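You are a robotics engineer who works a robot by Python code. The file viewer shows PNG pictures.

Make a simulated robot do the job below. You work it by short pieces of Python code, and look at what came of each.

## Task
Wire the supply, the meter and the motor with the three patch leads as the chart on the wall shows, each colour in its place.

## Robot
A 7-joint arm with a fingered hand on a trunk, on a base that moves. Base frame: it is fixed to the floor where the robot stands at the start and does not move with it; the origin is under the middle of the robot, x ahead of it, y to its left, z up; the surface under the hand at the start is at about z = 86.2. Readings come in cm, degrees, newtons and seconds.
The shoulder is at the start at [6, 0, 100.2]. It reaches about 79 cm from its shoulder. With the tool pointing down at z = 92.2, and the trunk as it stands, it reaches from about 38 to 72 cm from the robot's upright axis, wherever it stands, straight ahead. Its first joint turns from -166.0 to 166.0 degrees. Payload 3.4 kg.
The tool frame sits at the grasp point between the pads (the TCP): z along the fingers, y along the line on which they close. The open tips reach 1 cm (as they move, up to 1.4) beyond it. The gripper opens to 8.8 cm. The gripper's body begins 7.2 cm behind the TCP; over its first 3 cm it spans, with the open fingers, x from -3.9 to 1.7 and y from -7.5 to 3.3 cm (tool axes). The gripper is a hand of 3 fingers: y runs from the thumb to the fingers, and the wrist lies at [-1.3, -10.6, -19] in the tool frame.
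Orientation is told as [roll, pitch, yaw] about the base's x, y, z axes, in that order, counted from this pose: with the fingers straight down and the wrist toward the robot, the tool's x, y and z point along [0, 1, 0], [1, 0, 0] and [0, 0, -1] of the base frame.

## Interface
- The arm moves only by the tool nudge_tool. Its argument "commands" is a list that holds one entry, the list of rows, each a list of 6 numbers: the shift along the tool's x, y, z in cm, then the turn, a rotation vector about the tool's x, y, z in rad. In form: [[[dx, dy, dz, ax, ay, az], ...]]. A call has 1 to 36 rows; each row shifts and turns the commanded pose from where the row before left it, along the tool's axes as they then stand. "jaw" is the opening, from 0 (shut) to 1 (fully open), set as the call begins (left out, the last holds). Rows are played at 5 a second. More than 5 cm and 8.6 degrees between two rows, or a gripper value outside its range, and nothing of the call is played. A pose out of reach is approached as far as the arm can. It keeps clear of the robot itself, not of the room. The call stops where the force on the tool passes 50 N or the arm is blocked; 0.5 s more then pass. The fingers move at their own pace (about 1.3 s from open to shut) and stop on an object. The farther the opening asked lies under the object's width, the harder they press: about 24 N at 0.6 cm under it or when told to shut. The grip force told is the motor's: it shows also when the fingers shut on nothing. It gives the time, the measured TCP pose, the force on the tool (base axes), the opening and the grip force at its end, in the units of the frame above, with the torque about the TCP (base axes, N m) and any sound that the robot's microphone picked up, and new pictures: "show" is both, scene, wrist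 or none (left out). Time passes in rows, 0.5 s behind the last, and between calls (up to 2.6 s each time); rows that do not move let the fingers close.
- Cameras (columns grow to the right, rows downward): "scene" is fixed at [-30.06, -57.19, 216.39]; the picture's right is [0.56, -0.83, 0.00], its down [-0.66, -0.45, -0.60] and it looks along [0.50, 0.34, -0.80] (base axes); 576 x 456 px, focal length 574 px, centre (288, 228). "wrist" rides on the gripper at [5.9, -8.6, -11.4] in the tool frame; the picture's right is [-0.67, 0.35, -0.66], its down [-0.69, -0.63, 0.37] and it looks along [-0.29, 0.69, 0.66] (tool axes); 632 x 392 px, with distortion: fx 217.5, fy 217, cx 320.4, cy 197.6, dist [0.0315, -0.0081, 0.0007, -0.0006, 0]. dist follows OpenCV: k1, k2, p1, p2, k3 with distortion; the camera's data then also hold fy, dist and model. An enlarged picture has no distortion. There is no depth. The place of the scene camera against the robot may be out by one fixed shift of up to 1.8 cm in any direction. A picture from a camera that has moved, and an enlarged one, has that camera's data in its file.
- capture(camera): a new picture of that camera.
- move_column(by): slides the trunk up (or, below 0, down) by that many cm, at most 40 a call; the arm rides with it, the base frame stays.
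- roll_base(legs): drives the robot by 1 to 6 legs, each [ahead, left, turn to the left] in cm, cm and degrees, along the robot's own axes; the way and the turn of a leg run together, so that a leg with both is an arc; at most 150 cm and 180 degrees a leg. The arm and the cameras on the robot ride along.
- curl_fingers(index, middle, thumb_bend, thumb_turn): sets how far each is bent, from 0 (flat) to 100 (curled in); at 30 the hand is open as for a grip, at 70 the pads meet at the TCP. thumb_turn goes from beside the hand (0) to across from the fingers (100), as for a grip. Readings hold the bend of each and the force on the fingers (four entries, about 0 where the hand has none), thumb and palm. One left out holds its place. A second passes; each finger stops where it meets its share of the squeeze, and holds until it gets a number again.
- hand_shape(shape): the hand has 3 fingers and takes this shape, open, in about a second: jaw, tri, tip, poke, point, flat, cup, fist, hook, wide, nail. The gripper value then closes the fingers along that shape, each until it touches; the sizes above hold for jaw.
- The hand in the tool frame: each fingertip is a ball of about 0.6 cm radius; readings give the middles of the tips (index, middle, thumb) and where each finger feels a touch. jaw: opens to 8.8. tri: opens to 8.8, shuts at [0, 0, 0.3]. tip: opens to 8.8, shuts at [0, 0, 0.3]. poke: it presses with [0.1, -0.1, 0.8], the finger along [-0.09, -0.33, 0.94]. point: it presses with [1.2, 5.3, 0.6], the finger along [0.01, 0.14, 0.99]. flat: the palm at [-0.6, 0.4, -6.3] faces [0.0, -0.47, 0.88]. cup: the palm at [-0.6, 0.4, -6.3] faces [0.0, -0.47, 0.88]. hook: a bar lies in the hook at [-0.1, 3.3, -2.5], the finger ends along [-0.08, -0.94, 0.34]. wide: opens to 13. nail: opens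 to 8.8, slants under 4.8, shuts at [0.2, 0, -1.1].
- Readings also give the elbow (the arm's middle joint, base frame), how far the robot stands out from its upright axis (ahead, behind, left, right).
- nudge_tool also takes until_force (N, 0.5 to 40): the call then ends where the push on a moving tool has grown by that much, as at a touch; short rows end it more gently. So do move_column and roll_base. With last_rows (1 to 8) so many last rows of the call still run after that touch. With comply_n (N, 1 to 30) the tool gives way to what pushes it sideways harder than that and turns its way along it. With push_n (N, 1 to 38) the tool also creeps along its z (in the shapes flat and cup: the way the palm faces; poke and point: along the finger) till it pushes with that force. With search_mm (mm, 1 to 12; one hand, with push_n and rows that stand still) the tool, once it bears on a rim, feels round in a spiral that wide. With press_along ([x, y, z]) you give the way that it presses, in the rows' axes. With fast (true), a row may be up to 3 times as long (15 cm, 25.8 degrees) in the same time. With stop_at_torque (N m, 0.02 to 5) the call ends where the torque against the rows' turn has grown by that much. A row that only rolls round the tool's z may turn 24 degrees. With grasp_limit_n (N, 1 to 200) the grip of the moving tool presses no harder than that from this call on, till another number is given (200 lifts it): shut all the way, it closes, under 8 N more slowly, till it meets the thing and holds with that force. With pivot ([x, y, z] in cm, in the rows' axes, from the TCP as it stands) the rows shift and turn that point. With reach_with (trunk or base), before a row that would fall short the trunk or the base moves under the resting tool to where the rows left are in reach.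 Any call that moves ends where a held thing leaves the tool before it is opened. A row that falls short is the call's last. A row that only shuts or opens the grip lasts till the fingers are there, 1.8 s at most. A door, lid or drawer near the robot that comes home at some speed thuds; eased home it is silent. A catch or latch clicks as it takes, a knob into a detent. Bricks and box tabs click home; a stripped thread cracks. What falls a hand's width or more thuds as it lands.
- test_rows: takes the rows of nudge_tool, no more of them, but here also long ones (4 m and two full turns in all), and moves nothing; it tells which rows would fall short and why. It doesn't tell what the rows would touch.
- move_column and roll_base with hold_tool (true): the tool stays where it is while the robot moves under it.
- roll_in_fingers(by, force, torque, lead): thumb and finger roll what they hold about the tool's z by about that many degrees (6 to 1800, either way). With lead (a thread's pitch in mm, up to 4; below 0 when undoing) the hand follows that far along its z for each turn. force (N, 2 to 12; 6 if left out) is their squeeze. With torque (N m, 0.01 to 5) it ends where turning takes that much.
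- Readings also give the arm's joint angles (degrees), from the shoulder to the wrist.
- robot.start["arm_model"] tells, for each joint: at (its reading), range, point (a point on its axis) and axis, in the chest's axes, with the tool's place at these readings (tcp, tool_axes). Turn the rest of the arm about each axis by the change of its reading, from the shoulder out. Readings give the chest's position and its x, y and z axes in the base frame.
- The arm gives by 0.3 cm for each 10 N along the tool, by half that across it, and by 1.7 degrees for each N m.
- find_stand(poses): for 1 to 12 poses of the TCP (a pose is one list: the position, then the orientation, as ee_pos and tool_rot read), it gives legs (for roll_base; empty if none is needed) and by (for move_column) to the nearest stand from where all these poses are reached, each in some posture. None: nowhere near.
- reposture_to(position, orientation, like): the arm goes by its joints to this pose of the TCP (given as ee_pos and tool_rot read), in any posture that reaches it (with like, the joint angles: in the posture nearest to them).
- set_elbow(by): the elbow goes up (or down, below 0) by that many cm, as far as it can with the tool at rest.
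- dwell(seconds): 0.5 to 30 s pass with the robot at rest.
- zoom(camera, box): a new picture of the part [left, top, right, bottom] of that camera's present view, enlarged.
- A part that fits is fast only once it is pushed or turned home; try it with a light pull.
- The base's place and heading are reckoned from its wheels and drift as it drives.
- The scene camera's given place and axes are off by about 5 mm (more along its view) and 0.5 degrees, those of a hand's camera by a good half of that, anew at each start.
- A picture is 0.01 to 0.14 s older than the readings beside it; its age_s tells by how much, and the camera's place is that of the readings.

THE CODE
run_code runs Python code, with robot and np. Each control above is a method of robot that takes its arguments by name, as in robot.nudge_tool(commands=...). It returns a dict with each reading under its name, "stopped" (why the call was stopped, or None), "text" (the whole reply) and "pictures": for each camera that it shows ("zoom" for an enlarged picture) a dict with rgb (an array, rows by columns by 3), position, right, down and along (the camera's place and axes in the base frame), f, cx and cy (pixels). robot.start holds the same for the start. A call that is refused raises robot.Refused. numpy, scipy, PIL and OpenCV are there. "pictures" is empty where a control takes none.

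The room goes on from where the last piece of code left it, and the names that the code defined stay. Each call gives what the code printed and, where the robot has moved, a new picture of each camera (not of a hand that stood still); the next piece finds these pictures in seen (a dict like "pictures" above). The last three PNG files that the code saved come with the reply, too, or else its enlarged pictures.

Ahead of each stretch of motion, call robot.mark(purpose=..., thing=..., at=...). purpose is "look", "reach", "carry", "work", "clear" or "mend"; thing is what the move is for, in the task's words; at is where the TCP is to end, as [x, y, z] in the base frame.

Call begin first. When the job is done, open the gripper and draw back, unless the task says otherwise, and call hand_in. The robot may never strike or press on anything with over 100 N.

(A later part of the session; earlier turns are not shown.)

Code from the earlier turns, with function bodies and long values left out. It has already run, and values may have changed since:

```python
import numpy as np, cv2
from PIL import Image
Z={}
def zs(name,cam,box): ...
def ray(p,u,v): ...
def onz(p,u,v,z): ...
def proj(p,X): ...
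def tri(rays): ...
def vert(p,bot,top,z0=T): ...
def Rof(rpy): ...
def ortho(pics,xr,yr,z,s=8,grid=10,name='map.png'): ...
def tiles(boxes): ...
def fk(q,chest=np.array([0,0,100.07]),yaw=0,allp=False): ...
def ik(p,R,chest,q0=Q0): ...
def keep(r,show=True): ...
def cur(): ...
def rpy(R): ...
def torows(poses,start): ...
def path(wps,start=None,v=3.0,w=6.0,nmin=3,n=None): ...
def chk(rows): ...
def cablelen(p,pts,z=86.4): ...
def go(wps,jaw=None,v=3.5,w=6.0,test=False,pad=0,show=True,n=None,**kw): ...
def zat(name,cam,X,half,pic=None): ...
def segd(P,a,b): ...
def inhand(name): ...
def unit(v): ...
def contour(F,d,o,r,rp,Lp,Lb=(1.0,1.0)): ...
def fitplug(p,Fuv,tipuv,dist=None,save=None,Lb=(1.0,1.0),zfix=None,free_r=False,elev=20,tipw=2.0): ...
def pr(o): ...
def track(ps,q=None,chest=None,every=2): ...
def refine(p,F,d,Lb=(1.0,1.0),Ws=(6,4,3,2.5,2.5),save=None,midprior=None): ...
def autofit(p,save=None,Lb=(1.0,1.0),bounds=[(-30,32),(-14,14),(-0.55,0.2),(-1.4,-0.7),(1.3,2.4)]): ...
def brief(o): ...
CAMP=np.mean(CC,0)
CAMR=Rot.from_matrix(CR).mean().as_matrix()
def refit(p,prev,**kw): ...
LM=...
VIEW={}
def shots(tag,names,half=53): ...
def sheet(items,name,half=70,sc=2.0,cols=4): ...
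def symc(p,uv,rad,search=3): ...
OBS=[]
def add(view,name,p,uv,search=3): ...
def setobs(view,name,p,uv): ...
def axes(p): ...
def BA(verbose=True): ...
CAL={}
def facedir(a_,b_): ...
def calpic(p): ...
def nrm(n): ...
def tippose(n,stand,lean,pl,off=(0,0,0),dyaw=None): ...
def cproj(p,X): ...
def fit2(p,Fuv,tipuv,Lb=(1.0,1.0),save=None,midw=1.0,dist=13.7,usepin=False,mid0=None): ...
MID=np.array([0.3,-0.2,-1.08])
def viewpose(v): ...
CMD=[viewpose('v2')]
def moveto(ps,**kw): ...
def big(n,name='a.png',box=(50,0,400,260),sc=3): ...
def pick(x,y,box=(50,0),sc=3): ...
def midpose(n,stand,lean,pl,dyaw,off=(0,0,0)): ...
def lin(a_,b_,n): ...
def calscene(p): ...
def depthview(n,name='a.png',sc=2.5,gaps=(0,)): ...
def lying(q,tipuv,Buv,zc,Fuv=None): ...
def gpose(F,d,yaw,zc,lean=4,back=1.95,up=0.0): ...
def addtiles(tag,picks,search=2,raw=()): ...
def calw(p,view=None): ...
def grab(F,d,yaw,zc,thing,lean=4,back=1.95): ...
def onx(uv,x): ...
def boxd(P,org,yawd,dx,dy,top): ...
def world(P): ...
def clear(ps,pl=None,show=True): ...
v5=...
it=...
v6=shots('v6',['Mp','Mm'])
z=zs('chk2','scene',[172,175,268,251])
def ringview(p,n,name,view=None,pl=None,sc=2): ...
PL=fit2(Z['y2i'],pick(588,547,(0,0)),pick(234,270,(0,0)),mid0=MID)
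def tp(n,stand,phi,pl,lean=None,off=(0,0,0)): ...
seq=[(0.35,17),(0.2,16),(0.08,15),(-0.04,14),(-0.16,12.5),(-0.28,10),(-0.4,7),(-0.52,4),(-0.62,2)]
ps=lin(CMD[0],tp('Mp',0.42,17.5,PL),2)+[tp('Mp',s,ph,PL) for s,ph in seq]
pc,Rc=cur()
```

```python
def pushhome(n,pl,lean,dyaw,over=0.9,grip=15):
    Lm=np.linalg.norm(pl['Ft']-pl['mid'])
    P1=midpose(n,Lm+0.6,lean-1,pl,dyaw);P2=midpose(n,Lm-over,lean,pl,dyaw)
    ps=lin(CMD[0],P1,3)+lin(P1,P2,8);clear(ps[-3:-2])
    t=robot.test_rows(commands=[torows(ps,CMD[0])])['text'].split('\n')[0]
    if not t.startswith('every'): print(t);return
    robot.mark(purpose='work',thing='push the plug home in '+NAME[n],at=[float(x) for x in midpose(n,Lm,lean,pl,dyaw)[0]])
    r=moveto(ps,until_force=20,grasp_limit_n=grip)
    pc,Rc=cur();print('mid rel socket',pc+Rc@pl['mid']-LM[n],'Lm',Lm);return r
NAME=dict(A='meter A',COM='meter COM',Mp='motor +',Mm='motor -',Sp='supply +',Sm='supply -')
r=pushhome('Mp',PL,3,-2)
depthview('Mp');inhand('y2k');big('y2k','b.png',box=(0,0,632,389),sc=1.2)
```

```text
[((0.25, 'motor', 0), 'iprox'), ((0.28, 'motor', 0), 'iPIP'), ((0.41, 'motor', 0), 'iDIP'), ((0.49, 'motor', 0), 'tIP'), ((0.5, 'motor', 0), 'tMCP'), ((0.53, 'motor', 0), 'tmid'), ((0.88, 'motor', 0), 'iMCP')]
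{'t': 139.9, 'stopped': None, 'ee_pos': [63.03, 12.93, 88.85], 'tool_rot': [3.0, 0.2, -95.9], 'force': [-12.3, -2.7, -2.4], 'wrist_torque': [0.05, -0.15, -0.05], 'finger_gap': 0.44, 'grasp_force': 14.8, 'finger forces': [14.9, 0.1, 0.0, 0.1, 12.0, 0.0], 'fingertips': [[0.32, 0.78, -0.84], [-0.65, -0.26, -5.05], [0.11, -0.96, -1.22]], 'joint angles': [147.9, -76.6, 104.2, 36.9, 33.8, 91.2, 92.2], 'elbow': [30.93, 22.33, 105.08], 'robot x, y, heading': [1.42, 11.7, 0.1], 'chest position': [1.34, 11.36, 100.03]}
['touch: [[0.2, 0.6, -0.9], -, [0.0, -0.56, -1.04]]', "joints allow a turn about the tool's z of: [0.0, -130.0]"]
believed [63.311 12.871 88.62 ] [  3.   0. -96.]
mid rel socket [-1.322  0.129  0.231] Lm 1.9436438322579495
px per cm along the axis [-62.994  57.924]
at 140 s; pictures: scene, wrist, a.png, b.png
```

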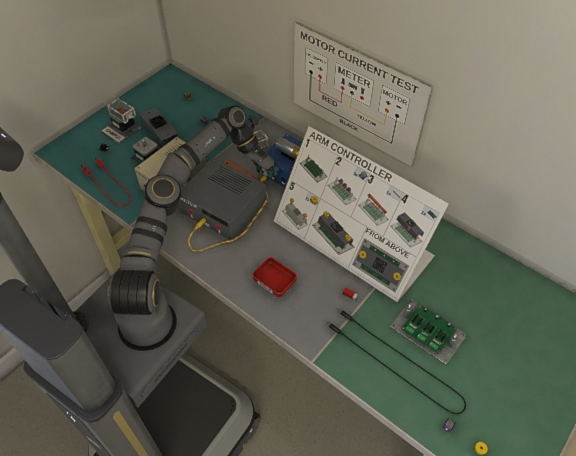

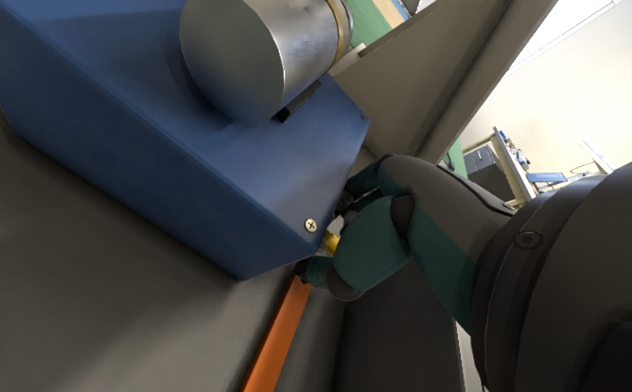

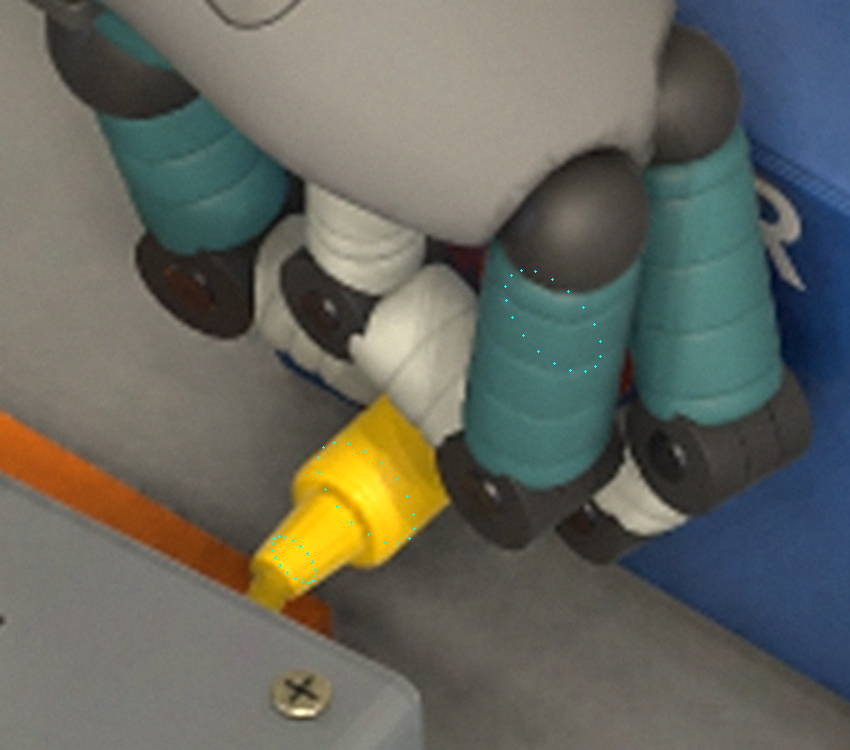

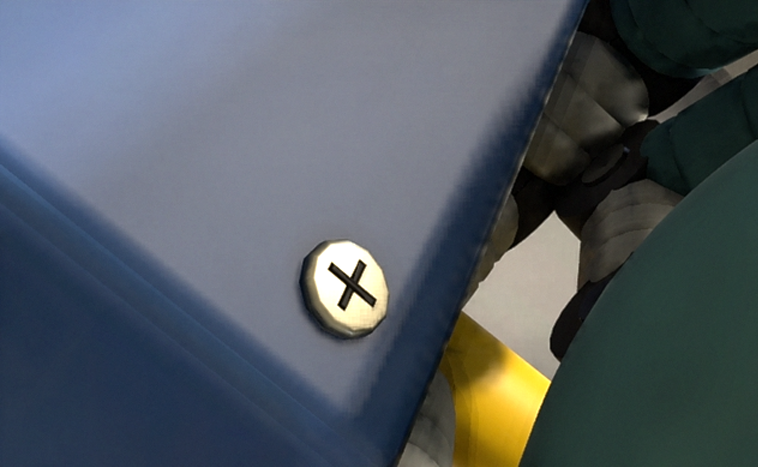

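```python
pln=dict(PL);pln['mid']=np.array([0.25,-0.18,-1.08])
def shoulder(n,gap,lean,dyaw,off=(0,0,0),over=0.75,first=True):
    robot.mark(purpose='work',thing='push the plug home in '+NAME[n],at=[float(x) for x in midpose(n,3.45,lean,pln,dyaw,off)[0]])
    r=moveto([(CMD[0][0]-0.25*nrm(n),CMD[0][1])],jaw=0.23,pad=2)
    r=moveto(path([midpose(n,3.62+gap,lean,pln,dyaw,off)],start=CMD[0],v=1.0))
    r=keep(robot.nudge_tool(commands=[[[0]*6]],jaw=0,grasp_limit_n=10))
    return r
clear([midpose('Mp',3.95,3,pln,0)])
r=shoulder('Mp',0.33,3,0,off=(0,-0.05,-0.08))
depthview('Mp');inhand('y2k');big('y2k','b.png',box=(0,0,632,389),sc=1.2)
```

```text
[((1.5, 'meter', 0), 'palm1'), ((1.6, 'meter', 0), 'mMCP'), ((1.6, 'meter', 0), 'palm2'), ((1.83, 'meter', 0), 'mprox'), ((1.95, 'meter', 0), 'mPIP'), ((2.24, 'meter', 0), 'mDIP'), ((2.58, 'meter', 0), 'tmid')]
{'t': 141.1, 'stopped': None, 'ee_pos': [63.07, 13.15, 88.66], 'tool_rot': [3.0, 0.2, -95.8], 'force': [-0.4, 0.1, 0.0], 'wrist_torque': [0.02, -0.01, 0.01], 'finger_gap': 2.11, 'grasp_force': 0.1, 'finger forces': [0.1, 0.0, 0.0, 0.0, 0.0, 0.0], 'fingertips': [[0.2, 1.88, -0.98], [-0.78, -0.23, -4.38], [0.08, -1.53, -1.14]], 'joint angles': [147.2, -76.4, 104.1, 37.7, 33.8, 90.9, 92.2], 'elbow': [30.64, 22.61, 105.21], 'robot x, y, heading': [1.43, 11.71, 0.1], 'chest position': [1.51, 11.46, 99.82]}
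['mean force: [-1.19, -1.42, -0.1]', "joints allow a turn about the tool's z of: [0.0, -130.0]"]
believed [63.061 12.888 88.62 ] [  3.   0. -96.]
{'t': 142.6, 'stopped': None, 'ee_pos': [60.4, 13.18, 88.7], 'tool_rot': [3.1, 0.1, -93.7], 'force': [-0.3, 0.6, 0.8], 'wrist_torque': [0.0, -0.01, -0.01], 'finger_gap': 2.04, 'grasp_force': 0.1, 'finger forces': [0.1, 0.1, 0.1, 0.1, 0.0, 0.0], 'fingertips': [[0.19, 1.64, -1.04], [-0.79, -0.35, -3.96], [0.17, -1.74, -1.13]], 'joint angles': [135.4, -72.9, 102.3, 57.9, 32.6, 82.3, 86.4], 'elbow': [27.93, 26.95, 106.92], 'robot x, y, heading': [1.42, 11.7, 0.1], 'chest position': [1.48, 11.47, 99.82]}
["joints allow a turn about the tool's z of: [20.0, -90.0]"]
believed [60.423 13.065 88.515] [  3.  -0. -94.]
{'t': 144.2, 'stopped': None, 'ee_pos': [60.36, 13.16, 88.74], 'tool_rot': [3.1, 0.1, -93.7], 'force': [-2.3, -1.1, 0.7], 'wrist_torque': [0.03, 0.02, 0.0], 'finger_gap': 0.0, 'grasp_force': 8.2, 'finger forces': [1.0, 0.0, 0.1, 0.0, 0.2, 0.0], 'fingertips': [[0.35, 0.67, -0.77], [-0.79, -0.35, -3.96], [0.15, -0.56, -1.08]], 'joint angles': [135.3, -72.9, 102.3, 57.9, 32.6, 82.3, 86.4], 'elbow': [27.93, 26.95, 106.92], 'robot x, y, heading': [1.42, 11.7, 0.1], 'chest position': [1.48, 11.46, 99.98]}
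['mean force: [-0.98, -1.02, 0.36]', 'touch: [[0.65, 0.64, -0.73], -, -]', "joints allow a turn about the tool's z of: [20.0, -90.0]"]
px per cm along the axis [-62.994  57.924]
at 144 s; pictures: scene, wrist, a.png, b.png
```

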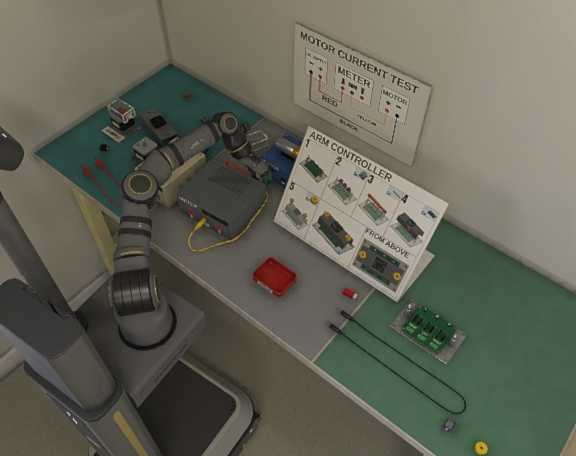

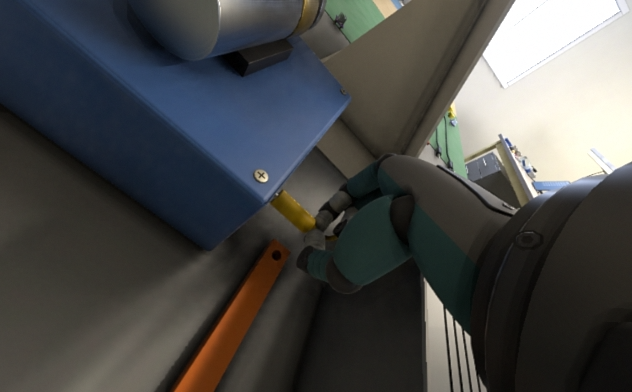

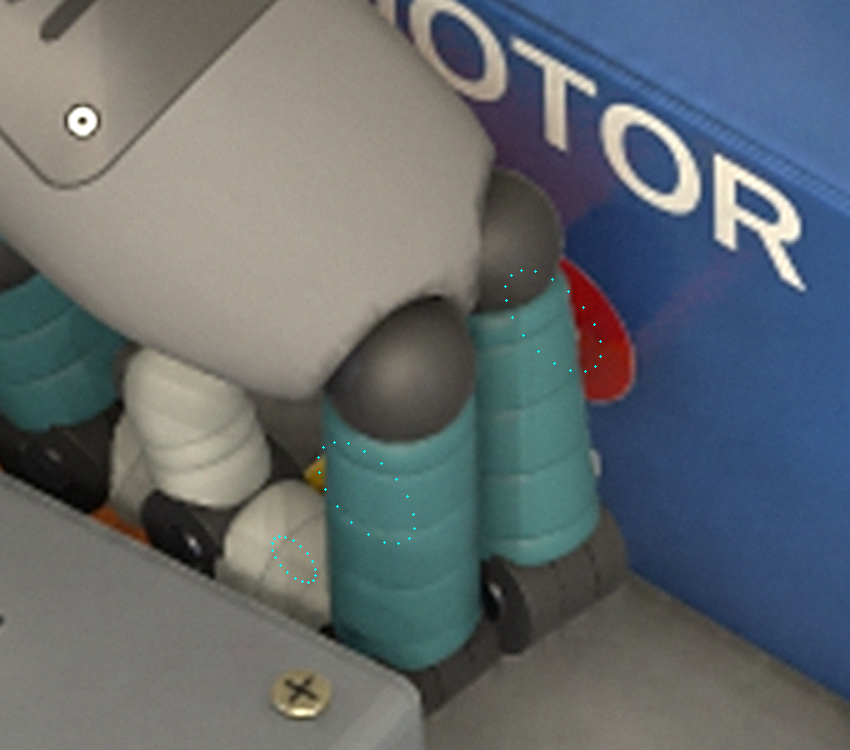

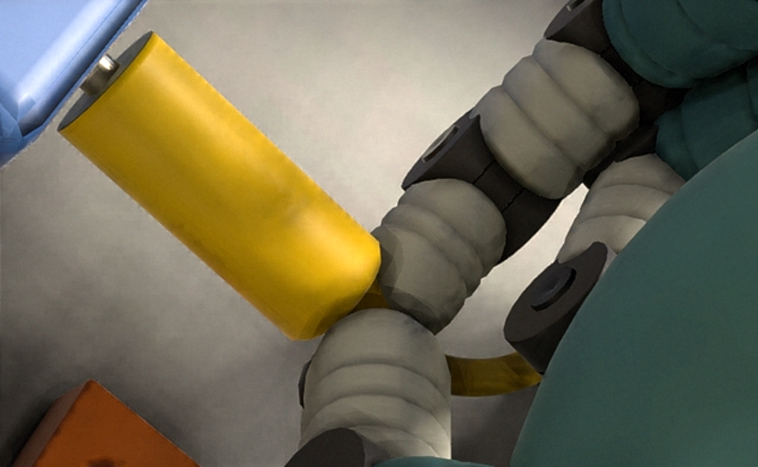

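```python
P=(CMD[0][0]+1.15*nrm('Mp')+[0,0,0.05],CMD[0][1])
r=moveto(lin(CMD[0],P,8),until_force=19)
depthview('Mp');inhand('y2k');big('y2k','b.png',box=(0,0,632,389),sc=1.2)
```

```text
{'t': 146.0, 'stopped': None, 'ee_pos': [60.97, 13.03, 88.8], 'tool_rot': [3.0, 0.2, -94.0], 'force': [-14.7, -2.2, 0.9], 'wrist_torque': [0.03, -0.12, 0.01], 'finger_gap': 0.0, 'grasp_force': 10.0, 'finger forces': [4.9, 0.0, 0.0, 0.1, 3.3, 0.0], 'fingertips': [[0.37, 0.41, -0.84], [-0.67, -0.18, -4.98], [0.14, -0.65, -1.12]], 'joint angles': [138.1, -73.7, 102.7, 53.5, 33.0, 84.1, 87.1], 'elbow': [28.41, 25.68, 106.62], 'robot x, y, heading': [1.41, 11.7, 0.1], 'chest position': [1.24, 11.46, 99.9]}
['touch: [[0.67, 0.45, -0.88], -, [0.72, -0.35, -0.75]]', "joints allow a turn about the tool's z of: [10.0, -90.0]", 'heard: snap']
believed [61.571 12.985 88.565] [  3.  -0. -94.]
px per cm along the axis [-62.994  57.924]
at 146 s; pictures: scene, wrist, a.png, b.png
```

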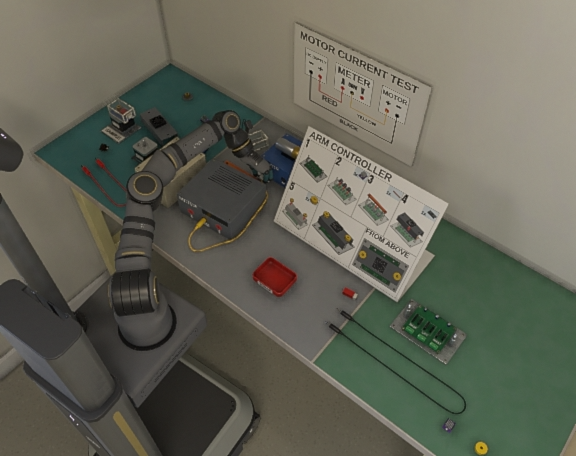

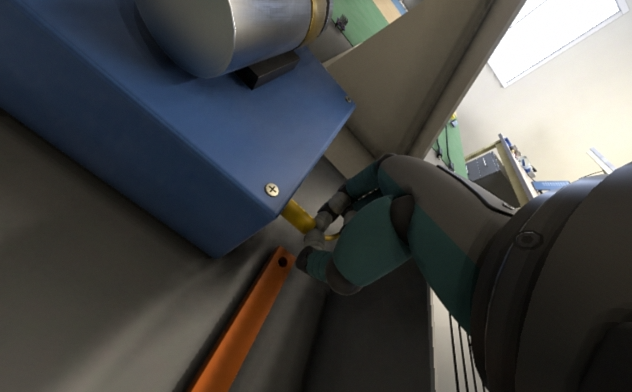

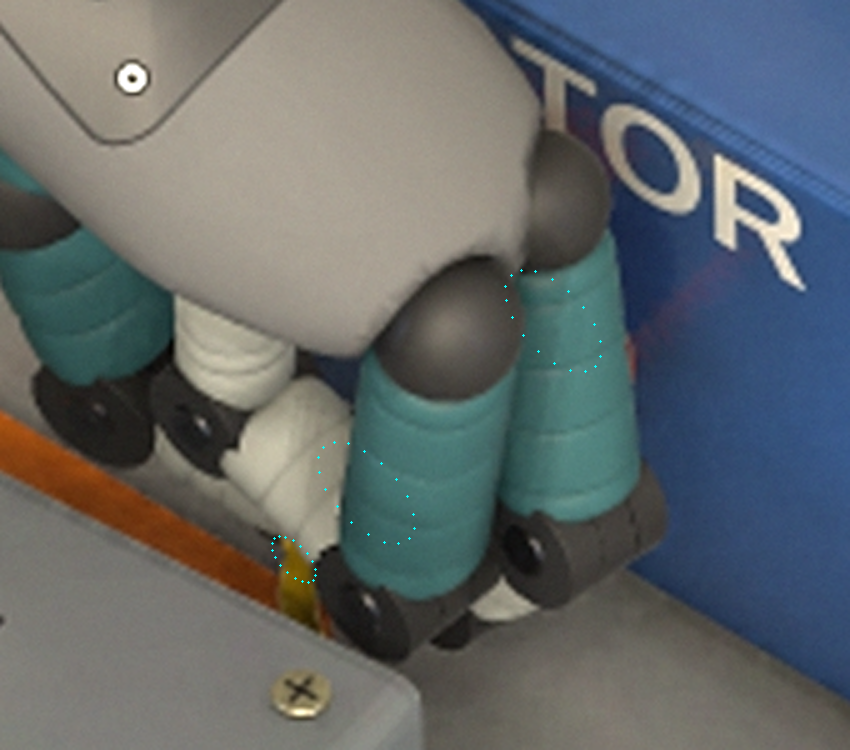

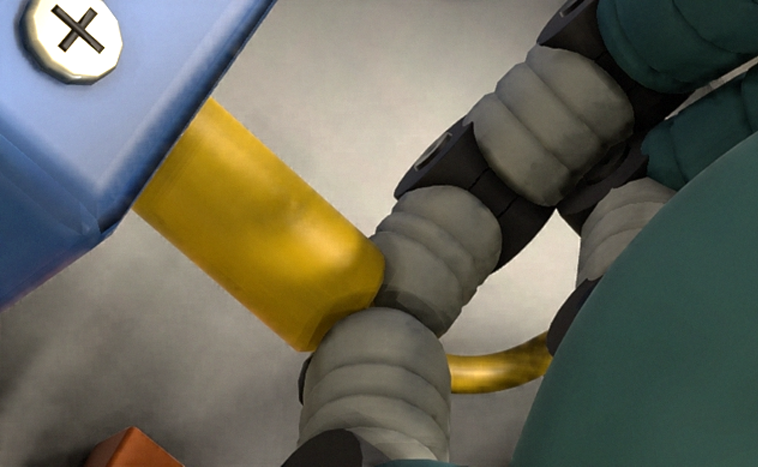

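```python
qr=calscene(zs('red2','scene',[70,145,130,193]))
print(robot.capture(camera='scene')['text'])
big('red2','a.png',box=(0,0,576,456),sc=1.5)
qr0=calscene(Z['red'])
FR,dR,yR=lying(qr0,(188,142),(236,191),86.82,(198,152));FN,dN,yN=lying(qr0,(118,179),(165,229),86.82,(128,190))
pg,Rg=gpose(FR,dR,yR,86.82,lean=12,back=2.3,up=3.5);print(pg)
pc,Rc=CMD[0];st0=(pc-1.0*nrm('Mp'),Rc)
wps=[(st0[0]+[-0.2,0,5],Rc),([58.5,15,99.5],[5,0,-88]),([48,34,104],[10,0,-55]),([41.5,55,98],[12,0,-20]),(pg,Rg)]
ps=[st0]+path(wps,start=st0,v=3.2);clear(ps)
print(robot.test_rows(commands=[torows(ps,CMD[0])])['text'])
```

```text
taken
F [40.417 62.058 86.82 ] yaw -13.6 len 5.58
F [35.744 63.293 86.82 ] yaw -13.8 len 5.55
[39.979 59.818 89.169]
[((1.6, 'meter', 0), 'palm1'), ((1.66, 'meter', 0), 'palm2'), ((1.74, 'meter', 0), 'mMCP'), ((1.96, 'meter', 1), 'mprox'), ((2.0, 'meter', 2), 'mPIP'), ((2.31, 'meter', 2), 'mDIP'), ((2.53, 'motor', 0), 'iPIP')]
every row is in reach
fingertips at the last pose, as now bent (base frame): [[40.2, 59.9, 90.4], [39.2, 58.3, 94.1], [39.2, 60.0, 90.6]]
at 146 s; pictures: scene, wrist, a.png
```

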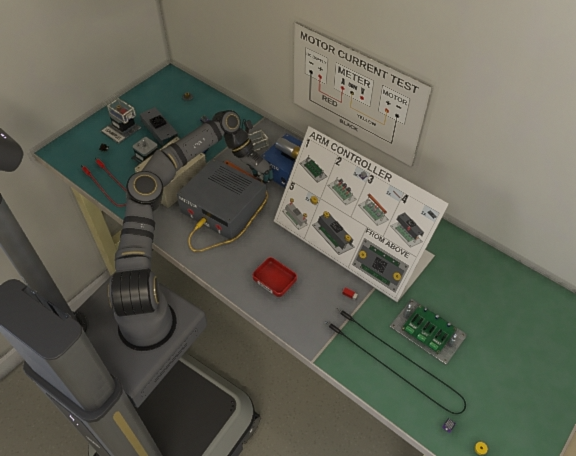

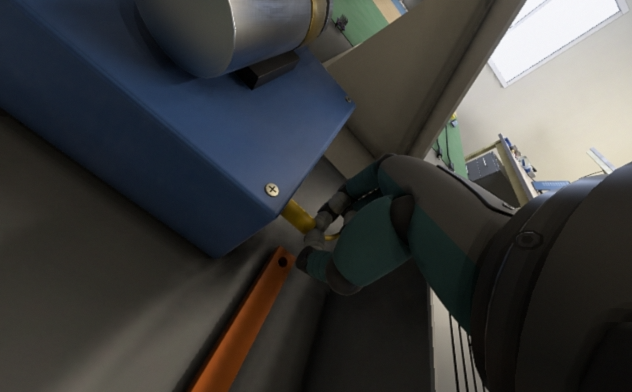

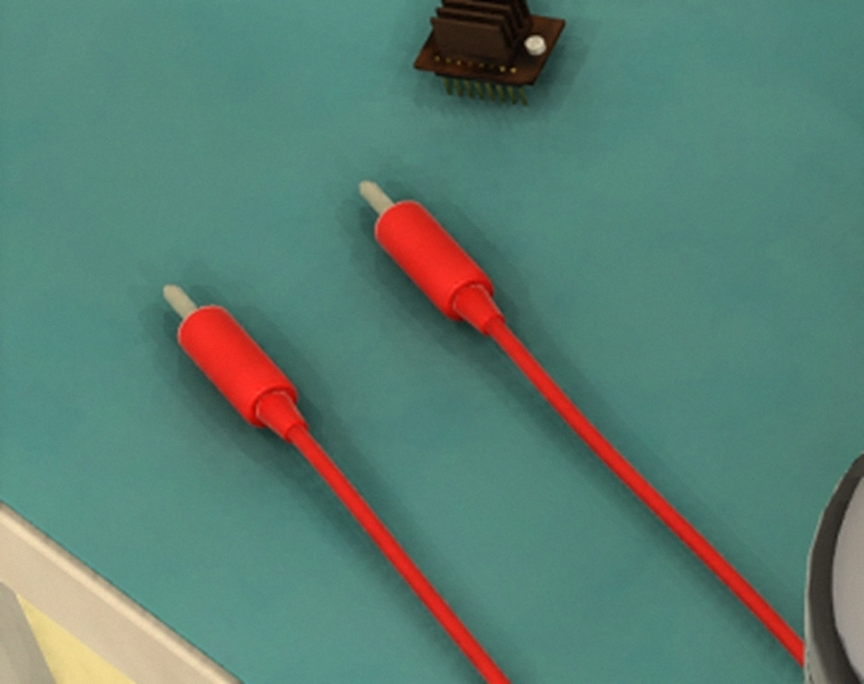

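```python
robot.mark(purpose='clear',thing='yellow plug in motor +',at=[float(x) for x in st0[0]])
r=moveto(lin(CMD[0],st0,2))
side=np.array([dR[1],-dR[0],0]);pg=pg+0.25*side
wps[-1]=(pg,Rg)
ps=[st0]*2+path(wps,start=st0,v=3.2)
robot.mark(purpose='reach',thing='red lead, first plug',at=[float(x) for x in pg])
r=moveto(ps,jaw=0.25)
zat('r1a','wrist',FR-0.5*dR-1.5*side,90);big('r1a','a.png',box=(0,0,632,389),sc=1.6)
depthview('Mp','b.png');zs('s','scene',[170,140,300,260]);big('s','c.png',box=(0,0,576,456),sc=1.5)
```

```text
{'t': 146.8, 'stopped': None, 'ee_pos': [60.66, 13.2, 88.64], 'tool_rot': [3.3, 0.2, -93.8], 'force': [4.3, -3.2, -0.3], 'wrist_torque': [0.04, 0.04, 0.03], 'finger_gap': 0.0, 'grasp_force': 9.5, 'finger forces': [0.0, 0.0, 0.0, 0.0, 0.0, 0.1], 'fingertips': [[0.31, 0.4, -1.01], [-0.67, -0.18, -4.98], [0.14, -0.65, -1.12]], 'joint angles': [135.9, -73.1, 102.3, 56.9, 32.8, 82.6, 86.5], 'elbow': [27.87, 26.37, 106.77], 'robot x, y, heading': [1.45, 11.7, 0.1], 'chest position': [1.55, 11.46, 99.94]}
["joints allow a turn about the tool's z of: [20.0, -90.0]"]
believed [60.573 13.054 88.565] [  3.  -0. -94.]
{'t': 154.1, 'stopped': None, 'ee_pos': [39.93, 59.89, 89.58], 'tool_rot': [11.8, 0.1, -13.7], 'force': [-0.1, -0.1, -0.3], 'wrist_torque': [-0.03, 0.01, 0.0], 'finger_gap': 2.34, 'grasp_force': 0.1, 'finger forces': [0.1, 0.1, 0.0, 0.0, 0.0, 0.0], 'fingertips': [[0.2, 1.81, -1.06], [-0.77, -0.3, -4.03], [0.19, -1.81, -1.08]], 'joint angles': [78.4, -67.4, 105.6, 68.5, 36.8, 55.1, 64.6], 'elbow': [6.03, 36.19, 109.06], 'robot x, y, heading': [1.42, 11.7, 0.1], 'chest position': [1.39, 11.49, 100.03]}
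["joints allow a turn about the tool's z of: [30.0, -50.0]"]
believed [40.222 59.759 89.169] [ 12.      0.    -13.581]
px per cm along the axis [-62.994  57.924]
at 154 s; pictures: scene, wrist, a.png, b.png, c.png
```

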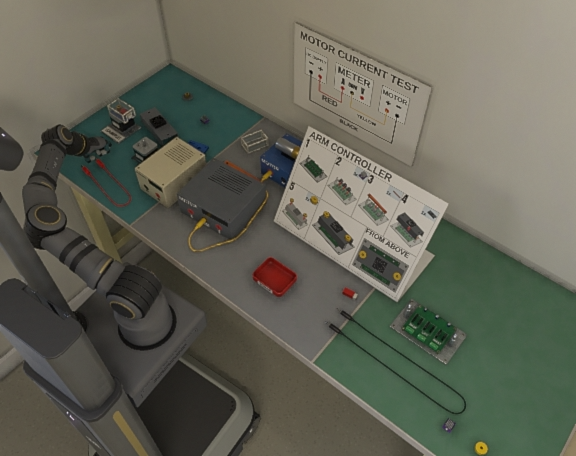

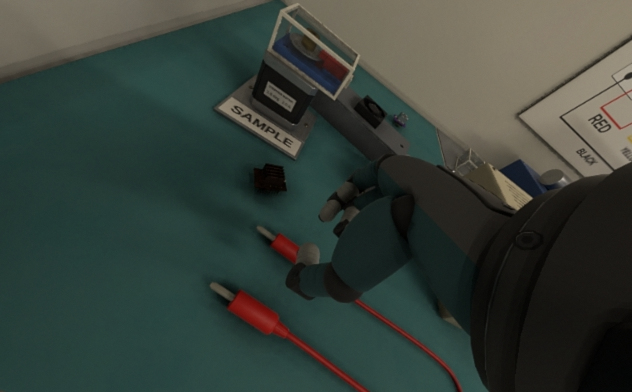

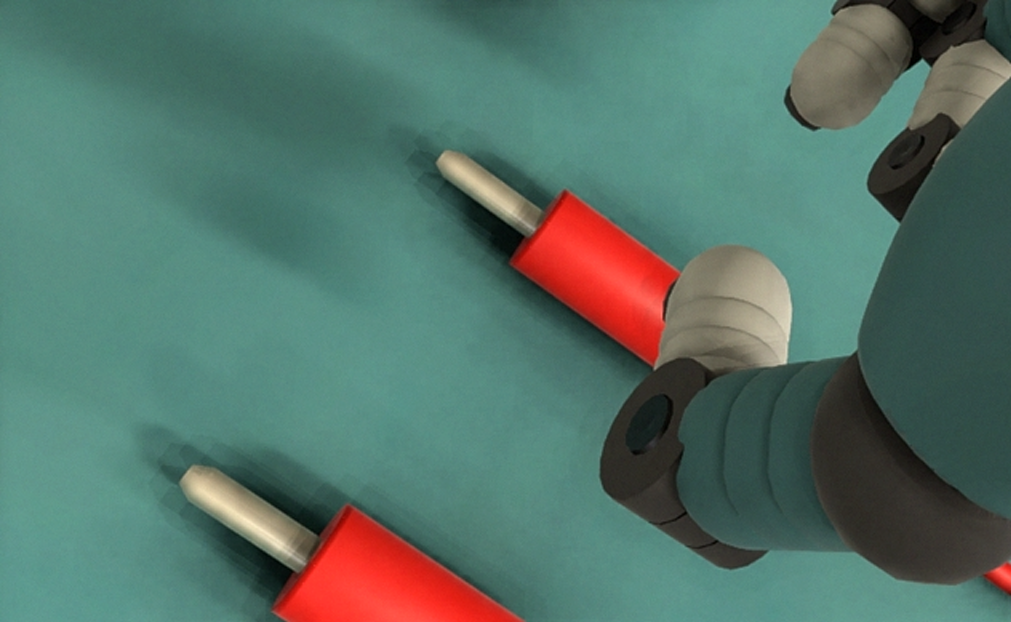

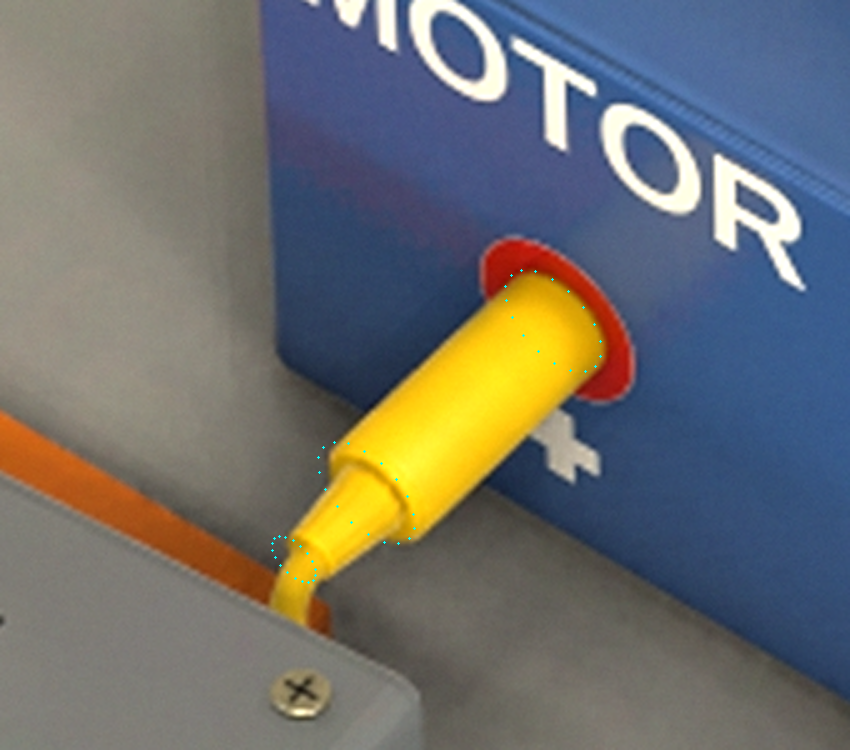

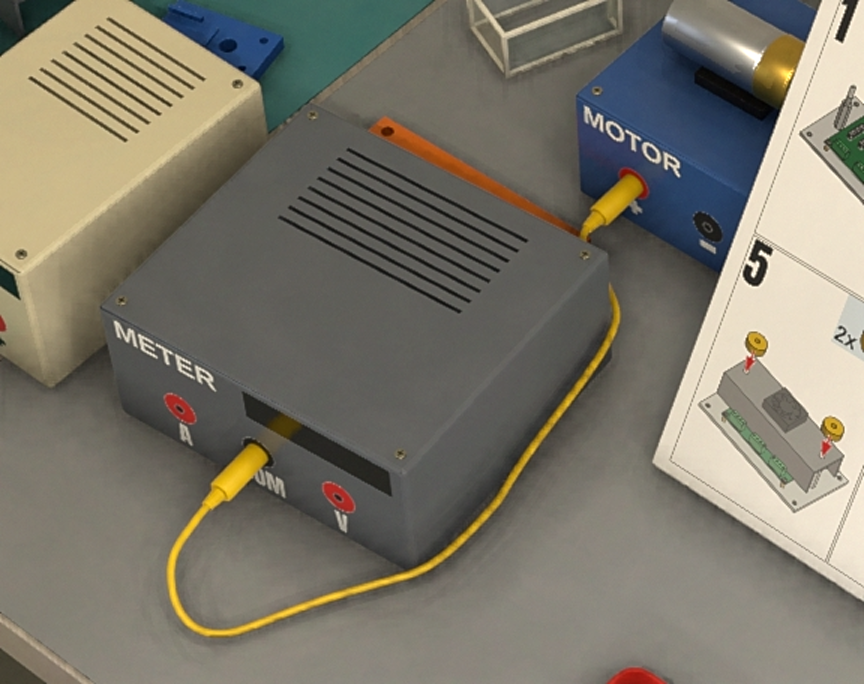

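```python
def nowpose(p):
    Rt=axes(p)@CAMR.T;return (p['position']-Rt@CAMP+p['tcp'][0])/2,Rt
q=calw(Z['r1a']);CMD[0]=nowpose(Z['r1a']);print(CMD[0][0])
F2,d2,y2=lying(q,pick(444,159,(0,0),1.6),pick(540,227,(0,0),1.6),86.82,pick(540,227,(0,0),1.6))
lying(q,pick(187,475,(0,0),1.6),pick(310,560,(0,0),1.6),86.82)
print(tri([ray(q,*pick(444,159,(0,0),1.6)),ray(qr,*pick(365,185,(0,0),1.5))]))
def grab(F,d,yaw,zc,thing,lean=12,back=2.3,side=0.0):
    pg,Rg=gpose(F,d,yaw,zc,lean,back);pg=pg+side*np.array([d[1],-d[0],0])
    robot.mark(purpose='reach',thing=thing,at=[float(x) for x in pg])
    ps=path([(pg+[0,0,0.5],Rg)],start=CMD[0],v=1.3)+[(pg+[0,0,z],Rg) for z in np.arange(0.36,-0.21,-0.14)]
    r=moveto(ps,until_force=2.0);print('target z',pg[2])
    if abs(r['ee_pos'][2]-pg[2])>0.4: print('unexpected height');return r
    r=keep(robot.nudge_tool(commands=[[[0]*6]*5],jaw=0,grasp_limit_n=5,push_n=2));CMD[0]=cur();return r
r=grab(F2,dR,yR,86.82,'red lead, first plug',side=0.15)
inhand('r1b');big('r1b',box=(0,0,632,389),sc=1.5)
```

```text
[39.907 59.916 89.497]
F [40.098 61.69  86.82 ] yaw -14.6 len 1.59
F [35.405 62.992 86.82 ] yaw -16.1 len 1.61
(array([40.556, 63.245, 86.955]), [0.11, 0.11])
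{'t': 157.2, 'stopped': "stopped in row 10: the force on the tool changed by as much as was asked; the commanded pose now lies on the row's line, as far along as the tool got", 'ee_pos': [40.01, 59.34, 85.8], 'tool_rot': [12.1, -0.3, -13.3], 'force': [-0.9, -0.2, 0.8], 'wrist_torque': [0.01, -0.02, 0.0], 'finger_gap': 2.37, 'grasp_force': 0.0, 'finger forces': [0.0, 0.1, 0.0, 0.1, 0.2, 0.1], 'fingertips': [[0.2, 1.81, -1.06], [-0.77, -0.3, -4.03], [0.19, -1.81, -1.08]], 'joint angles': [76.7, -69.8, 107.5, 73.5, 38.6, 49.2, 64.5], 'elbow': [5.06, 36.22, 108.12], 'robot x, y, heading': [1.42, 11.7, 0.1], 'chest position': [1.38, 11.48, 100.02]}
["joints allow a turn about the tool's z of: [40.0, -40.0]", "stopped in row 10: the force on the tool changed by as much as was asked; the commanded pose now lies on the row's line, as far along as the tool got"]
believed [40.01 59.34 85.8 ] [ 12.1  -0.3 -13.3]
target z 85.66895263919089
{'t': 160.0, 'stopped': None, 'ee_pos': [39.92, 59.33, 85.73], 'tool_rot': [12.1, -0.3, -13.3], 'force': [1.1, -0.8, 1.8], 'wrist_torque': [-0.04, 0.0, 0.0], 'finger_gap': 0.83, 'grasp_force': 5.1, 'finger forces': [4.5, 0.0, 0.0, 0.0, 5.2, 0.0], 'fingertips': [[0.31, 0.83, -1.12], [-0.82, -0.18, -4.81], [0.08, -1.25, -1.17]], 'joint angles': [76.6, -69.8, 107.5, 73.7, 38.7, 49.0, 64.4], 'elbow': [5.06, 36.22, 108.12], 'robot x, y, heading': [1.42, 11.7, 0.1], 'chest position': [1.38, 11.47, 100.03]}
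['mean force: [0.08, -0.73, 2.22]', 'touch: [[0.34, 0.42, -1.04], -, [0.24, -0.81, -1.04]]', "joints allow a turn about the tool's z of: [40.0, -40.0]"]
at 160 s; pictures: scene, wrist, a.png
```

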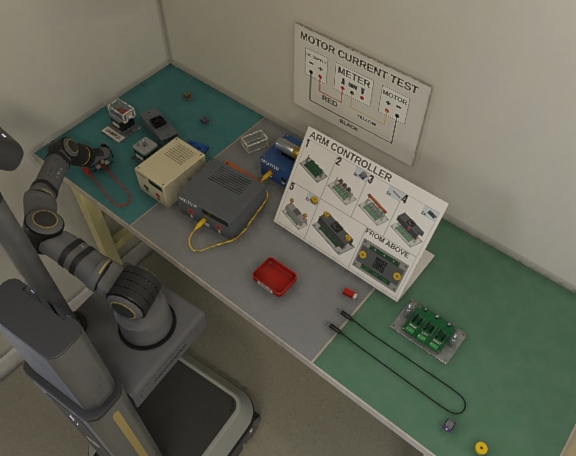

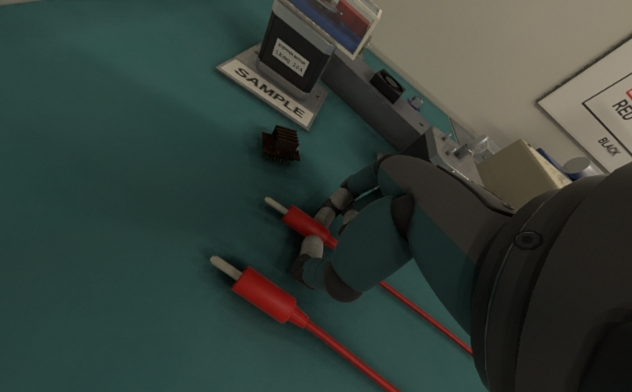

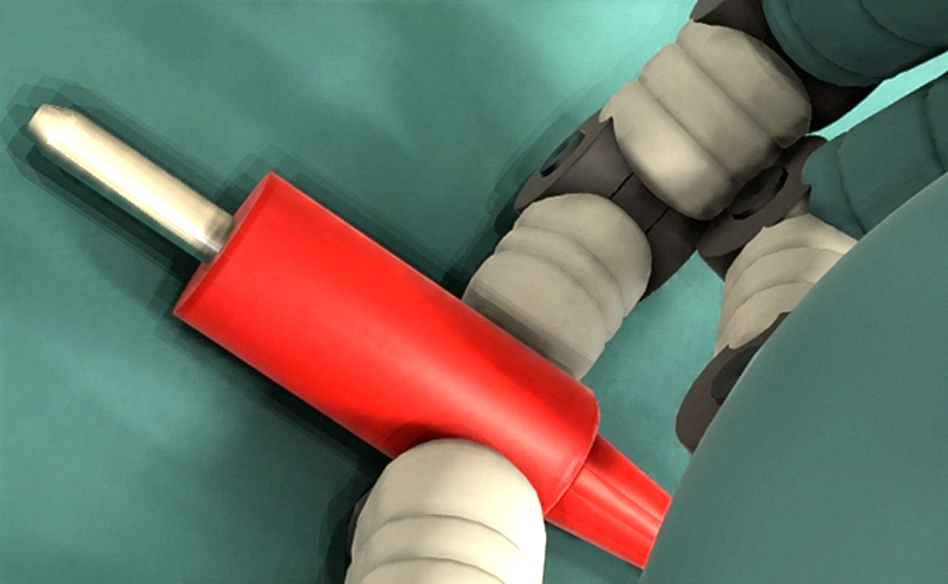

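```python
PL=fit2(Z['r1b'],pick(224,244,(0,0),1.5),pick(36,117,(0,0),1.5),mid0=MID);brief(PL)
pc,Rc=CMD[0]
p7,R7=tp('A',2.0,0,PL,off=(0,0,0.1));print(p7,rpy(R7))
ps=[(pc+[0,0,z],Rc) for z in (0.5,1.3,2.1)]
ps+=path([([38,56.5,91.5],[12,0,-22]),([33.3,45,93],[12,0,-58]),([32.3,32,92],[12,0,-84]),(p7,R7)],start=ps[-1],v=2.6,w=6)
clear(ps[3:],PL)
t=robot.test_rows(commands=[torows(ps+[tp('A',-2.6,0,PL)],CMD[0])])['text'];print(len(ps),t)
if t.startswith('every'):
    robot.mark(purpose='carry',thing='red lead, first plug',at=[float(x) for x in p7])
    r=moveto(ps,grasp_limit_n=9)
    z=zs('r1c','wrist',[245,176,351,242]);z['tcp']=cur();big('r1c',box=(0,0,500,350),sc=2.4)
    v7=shots('v7',['A','COM','V','sFL'])
    sheet([(n,p,cproj(p,LM[n])[0]) for n,p in v7.items()],'b.png')
```

```text
ang(yaw,up) [-4.3 -8.9] mid [ 0.25 -0.22 -1.12] Ft [ 2.65 -0.4  -0.74] tipt [ 4.22 -0.52 -0.49] score 0.43
[33.191 22.691 88.69 ] [  8.946   0.    -93.916]
[((1.93, 'supply', 14), 'tip'), ((2.62, 'supply', 7), 'iPIP'), ((2.75, 'table', 0), 'iDIP'), ((2.91, 'table', 0), 'tIP'), ((3.16, 'table', 0), 'relief'), ((3.22, 'table', 0), 'stub'), ((3.51, 'table', 0), 'mPIP')]
22 every row is in reach
fingertips at the last pose, as now bent (base frame): [[37.9, 22.0, 89.5], [36.3, 23.1, 92.9], [37.9, 24.0, 89.5]]
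{'t': 165.7, 'stopped': None, 'ee_pos': [33.08, 22.66, 88.53], 'tool_rot': [8.7, -0.1, -94.1], 'force': [0.3, 0.6, -0.5], 'wrist_torque': [-0.04, 0.03, 0.03], 'finger_gap': 0.73, 'grasp_force': 4.3, 'finger forces': [4.0, 0.0, 0.1, 0.0, 3.9, 0.0], 'fingertips': [[0.29, 0.78, -0.97], [-0.7, -0.29, -4.67], [0.26, -1.28, -0.97]], 'joint angles': [68.2, -16.9, 108.4, 126.4, -17.0, 69.8, 144.0], 'elbow': [7.35, 20.43, 124.57], 'robot x, y, heading': [1.42, 11.7, 0.1], 'chest position': [1.46, 11.55, 99.91]}
['touch: [[0.23, 0.43, -0.95], -, [0.19, -0.71, -1.19]]', "joints allow a turn about the tool's z of: [110.0, -50.0]"]
believed [33.191 22.691 88.69 ] [  8.946  -0.    -93.916]
at 166 s; pictures: scene, wrist, a.png, b.png
```

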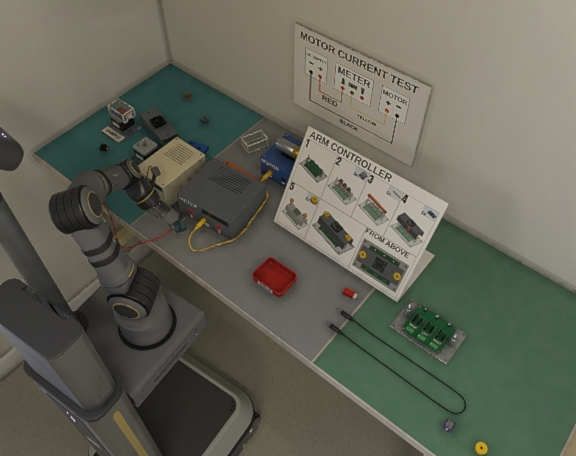

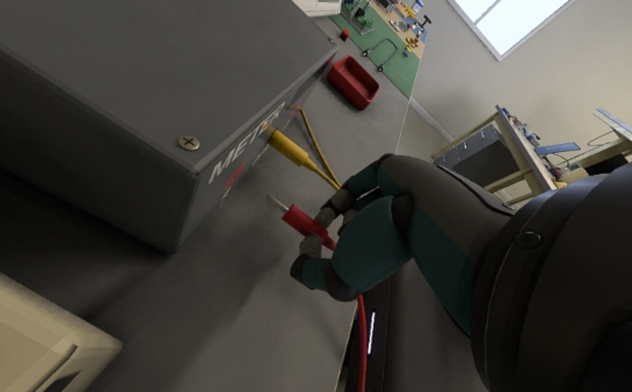

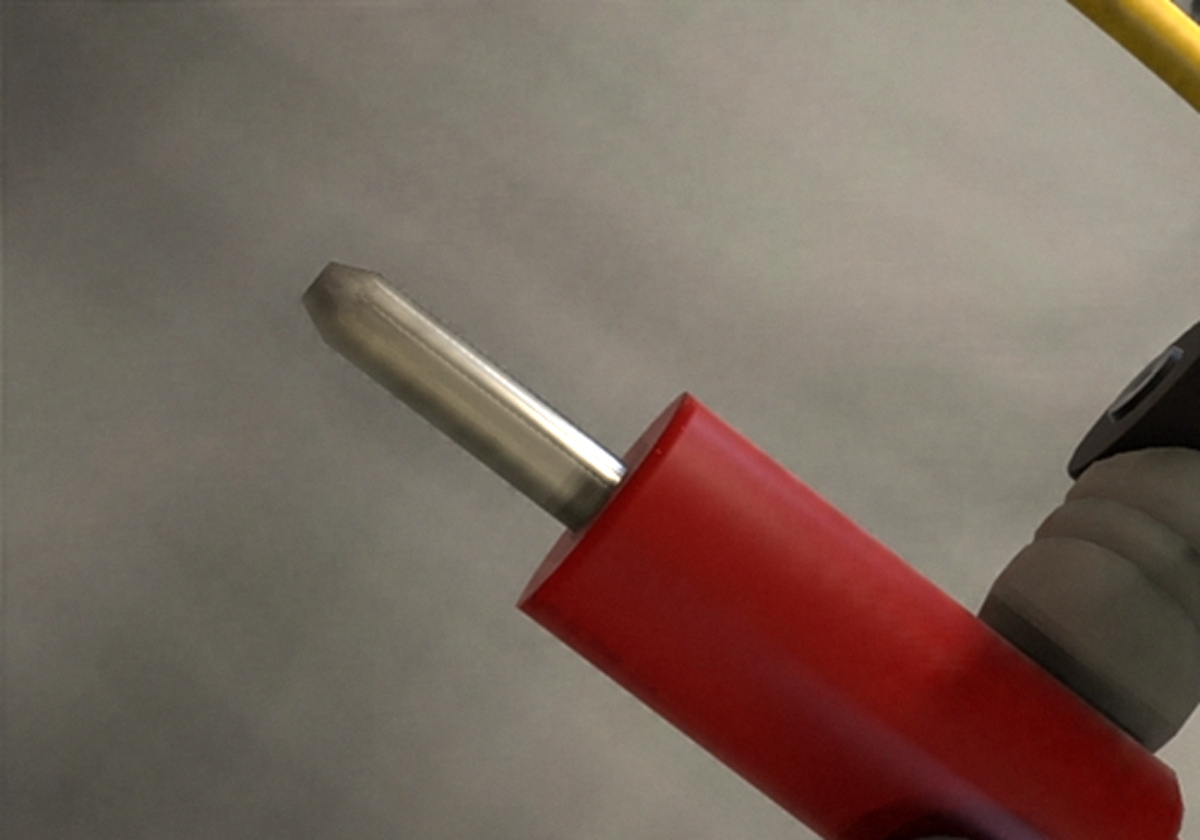

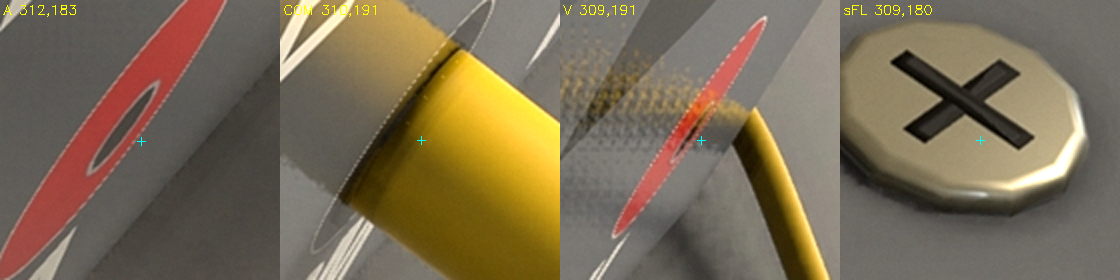

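```python
def addraw(tag,picks):
    it=[]
    for n,(tx,ty) in picks.items():
        p=VIEW[tag][n];uv=np.round(cproj(p,LM[n])[0])+(np.array([tx,ty])-140)/2
        if n[0]!='s':
            u2=symc(p,uv,int(max(5,0.3*p['f']/np.linalg.norm(LM[n]-p['position']))),1)
            if np.linalg.norm(u2-uv)<1.5: uv=u2
        it.append((tag+n,p,uv,n))
    for _,p,uv,n in it: setobs(tag,n,p,uv)
    return [x[:3] for x in it]
it=addraw('v7',dict(A=(124,127),V=(135,132),sFL=(122,100)));BA();print(CAL['noise']['v7'])
PL=fit2(Z['r1c'],pick(602,499,(0,0),2.4),pick(319,280,(0,0),2.4),mid0=MID,Lb=(1.6,1.6),dist=14,save='f1.png');brief(PL)
CMD[0]=viewpose('v7');pc,Rc=CMD[0];print(pc,rpy(Rc),'tip rel',pc+Rc@PL['tipt']-LM['A'],'dir',Rc@PL['dt'])
```

```text
wrist [-0.174 -0.129 -0.131  0.023  0.245 -0.004] +- [0.101 0.095 0.085 0.083 0.082 0.104]
scene [-0.326  0.365  0.944 -0.254 -0.116  0.01 ] stands [-0.133  0.223 -0.228  0.042 -0.477 -0.25 ]
A [39.316 22.923 89.711] [0.095 0.101 0.082]
COM [39.338 17.929 89.711] [0.098 0.102 0.081]
Mm [64.183  7.999 89.692] [0.112 0.105 0.085]
Mp [64.543 12.976 89.692] [0.109 0.101 0.085]
Sm [39.025 39.64  89.791] [1.424 1.976 2.611]
Sp [38.564 34.673 89.791] [1.414 1.875 2.611]
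V [39.377 12.937 89.71 ] [0.101 0.104 0.081]
worst [(0.6, 'scene', 'sBR'), (0.9, 'v2', 'V'), (0.9, 'w0', 'sBR'), (1.2, 'v2', 'COM')]
[-0.04   0.011 -0.011 -0.033  0.01   0.159]
ang(yaw,up) [  1.  -10.1] mid [ 0.25 -0.2  -0.98] Ft [ 2.61 -0.16 -0.56] tipt [ 4.18 -0.14 -0.28] score 0.44
[33.075 22.714 88.539] [  8.787  -0.191 -93.932] tip rel [-2.15  -0.352 -0.26 ] dir [ 0.996 -0.086 -0.022]
at 166 s; pictures: f1.png
```

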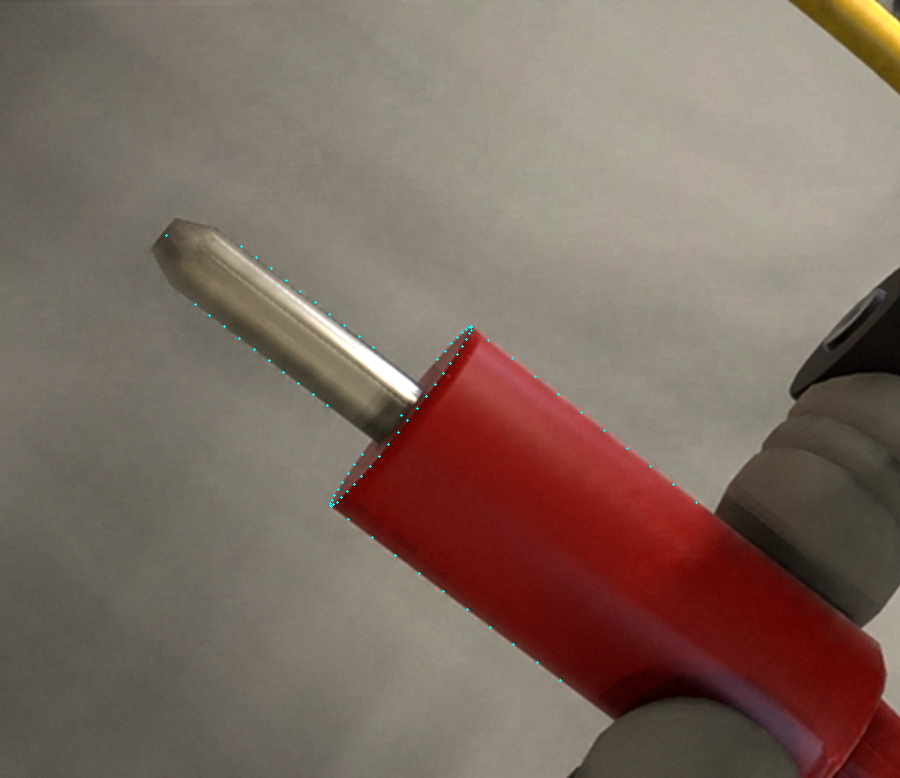

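```python
P=tp('A',0.55,0,PL)
robot.mark(purpose='carry',thing='red lead, first plug',at=[float(x) for x in P[0]])
r=moveto(path([P],start=CMD[0],v=0.8))
def close_view(tag,n):
    z=zs(tag,'wrist',[225,160,331,226]);z['tcp']=cur();VIEW[tag]={n:z};big(tag,box=(0,0,632,389),sc=2);print('socket predicted at',(cproj(z,LM[n])[0]+.5)*2-.5);return z
z=close_view('v8','A')
```

```text
{'t': 167.5, 'stopped': None, 'ee_pos': [34.79, 22.68, 88.79], 'tool_rot': [10.0, 0.6, -88.6], 'force': [-0.2, 0.6, -0.8], 'wrist_torque': [-0.01, 0.03, 0.0], 'finger_gap': 0.73, 'grasp_force': 4.2, 'finger forces': [3.9, 0.0, 0.0, 0.0, 3.9, 0.0], 'fingertips': [[0.29, 0.78, -0.97], [-0.7, -0.29, -4.67], [0.26, -1.28, -0.97]], 'joint angles': [68.0, -16.3, 107.2, 126.7, -20.4, 65.8, 141.0], 'elbow': [6.99, 20.18, 124.8], 'robot x, y, heading': [1.42, 11.7, 0.1], 'chest position': [1.47, 11.55, 99.91]}
['touch: [[0.34, 0.4, -0.95], -, [0.18, -0.85, -1.07]]', "joints allow a turn about the tool's z of: [120.0, -50.0]"]
believed [34.701 22.686 88.706] [ 10.076   0.    -88.615]
socket predicted at [459.06  357.518]
at 168 s; pictures: scene, wrist, a.png
```

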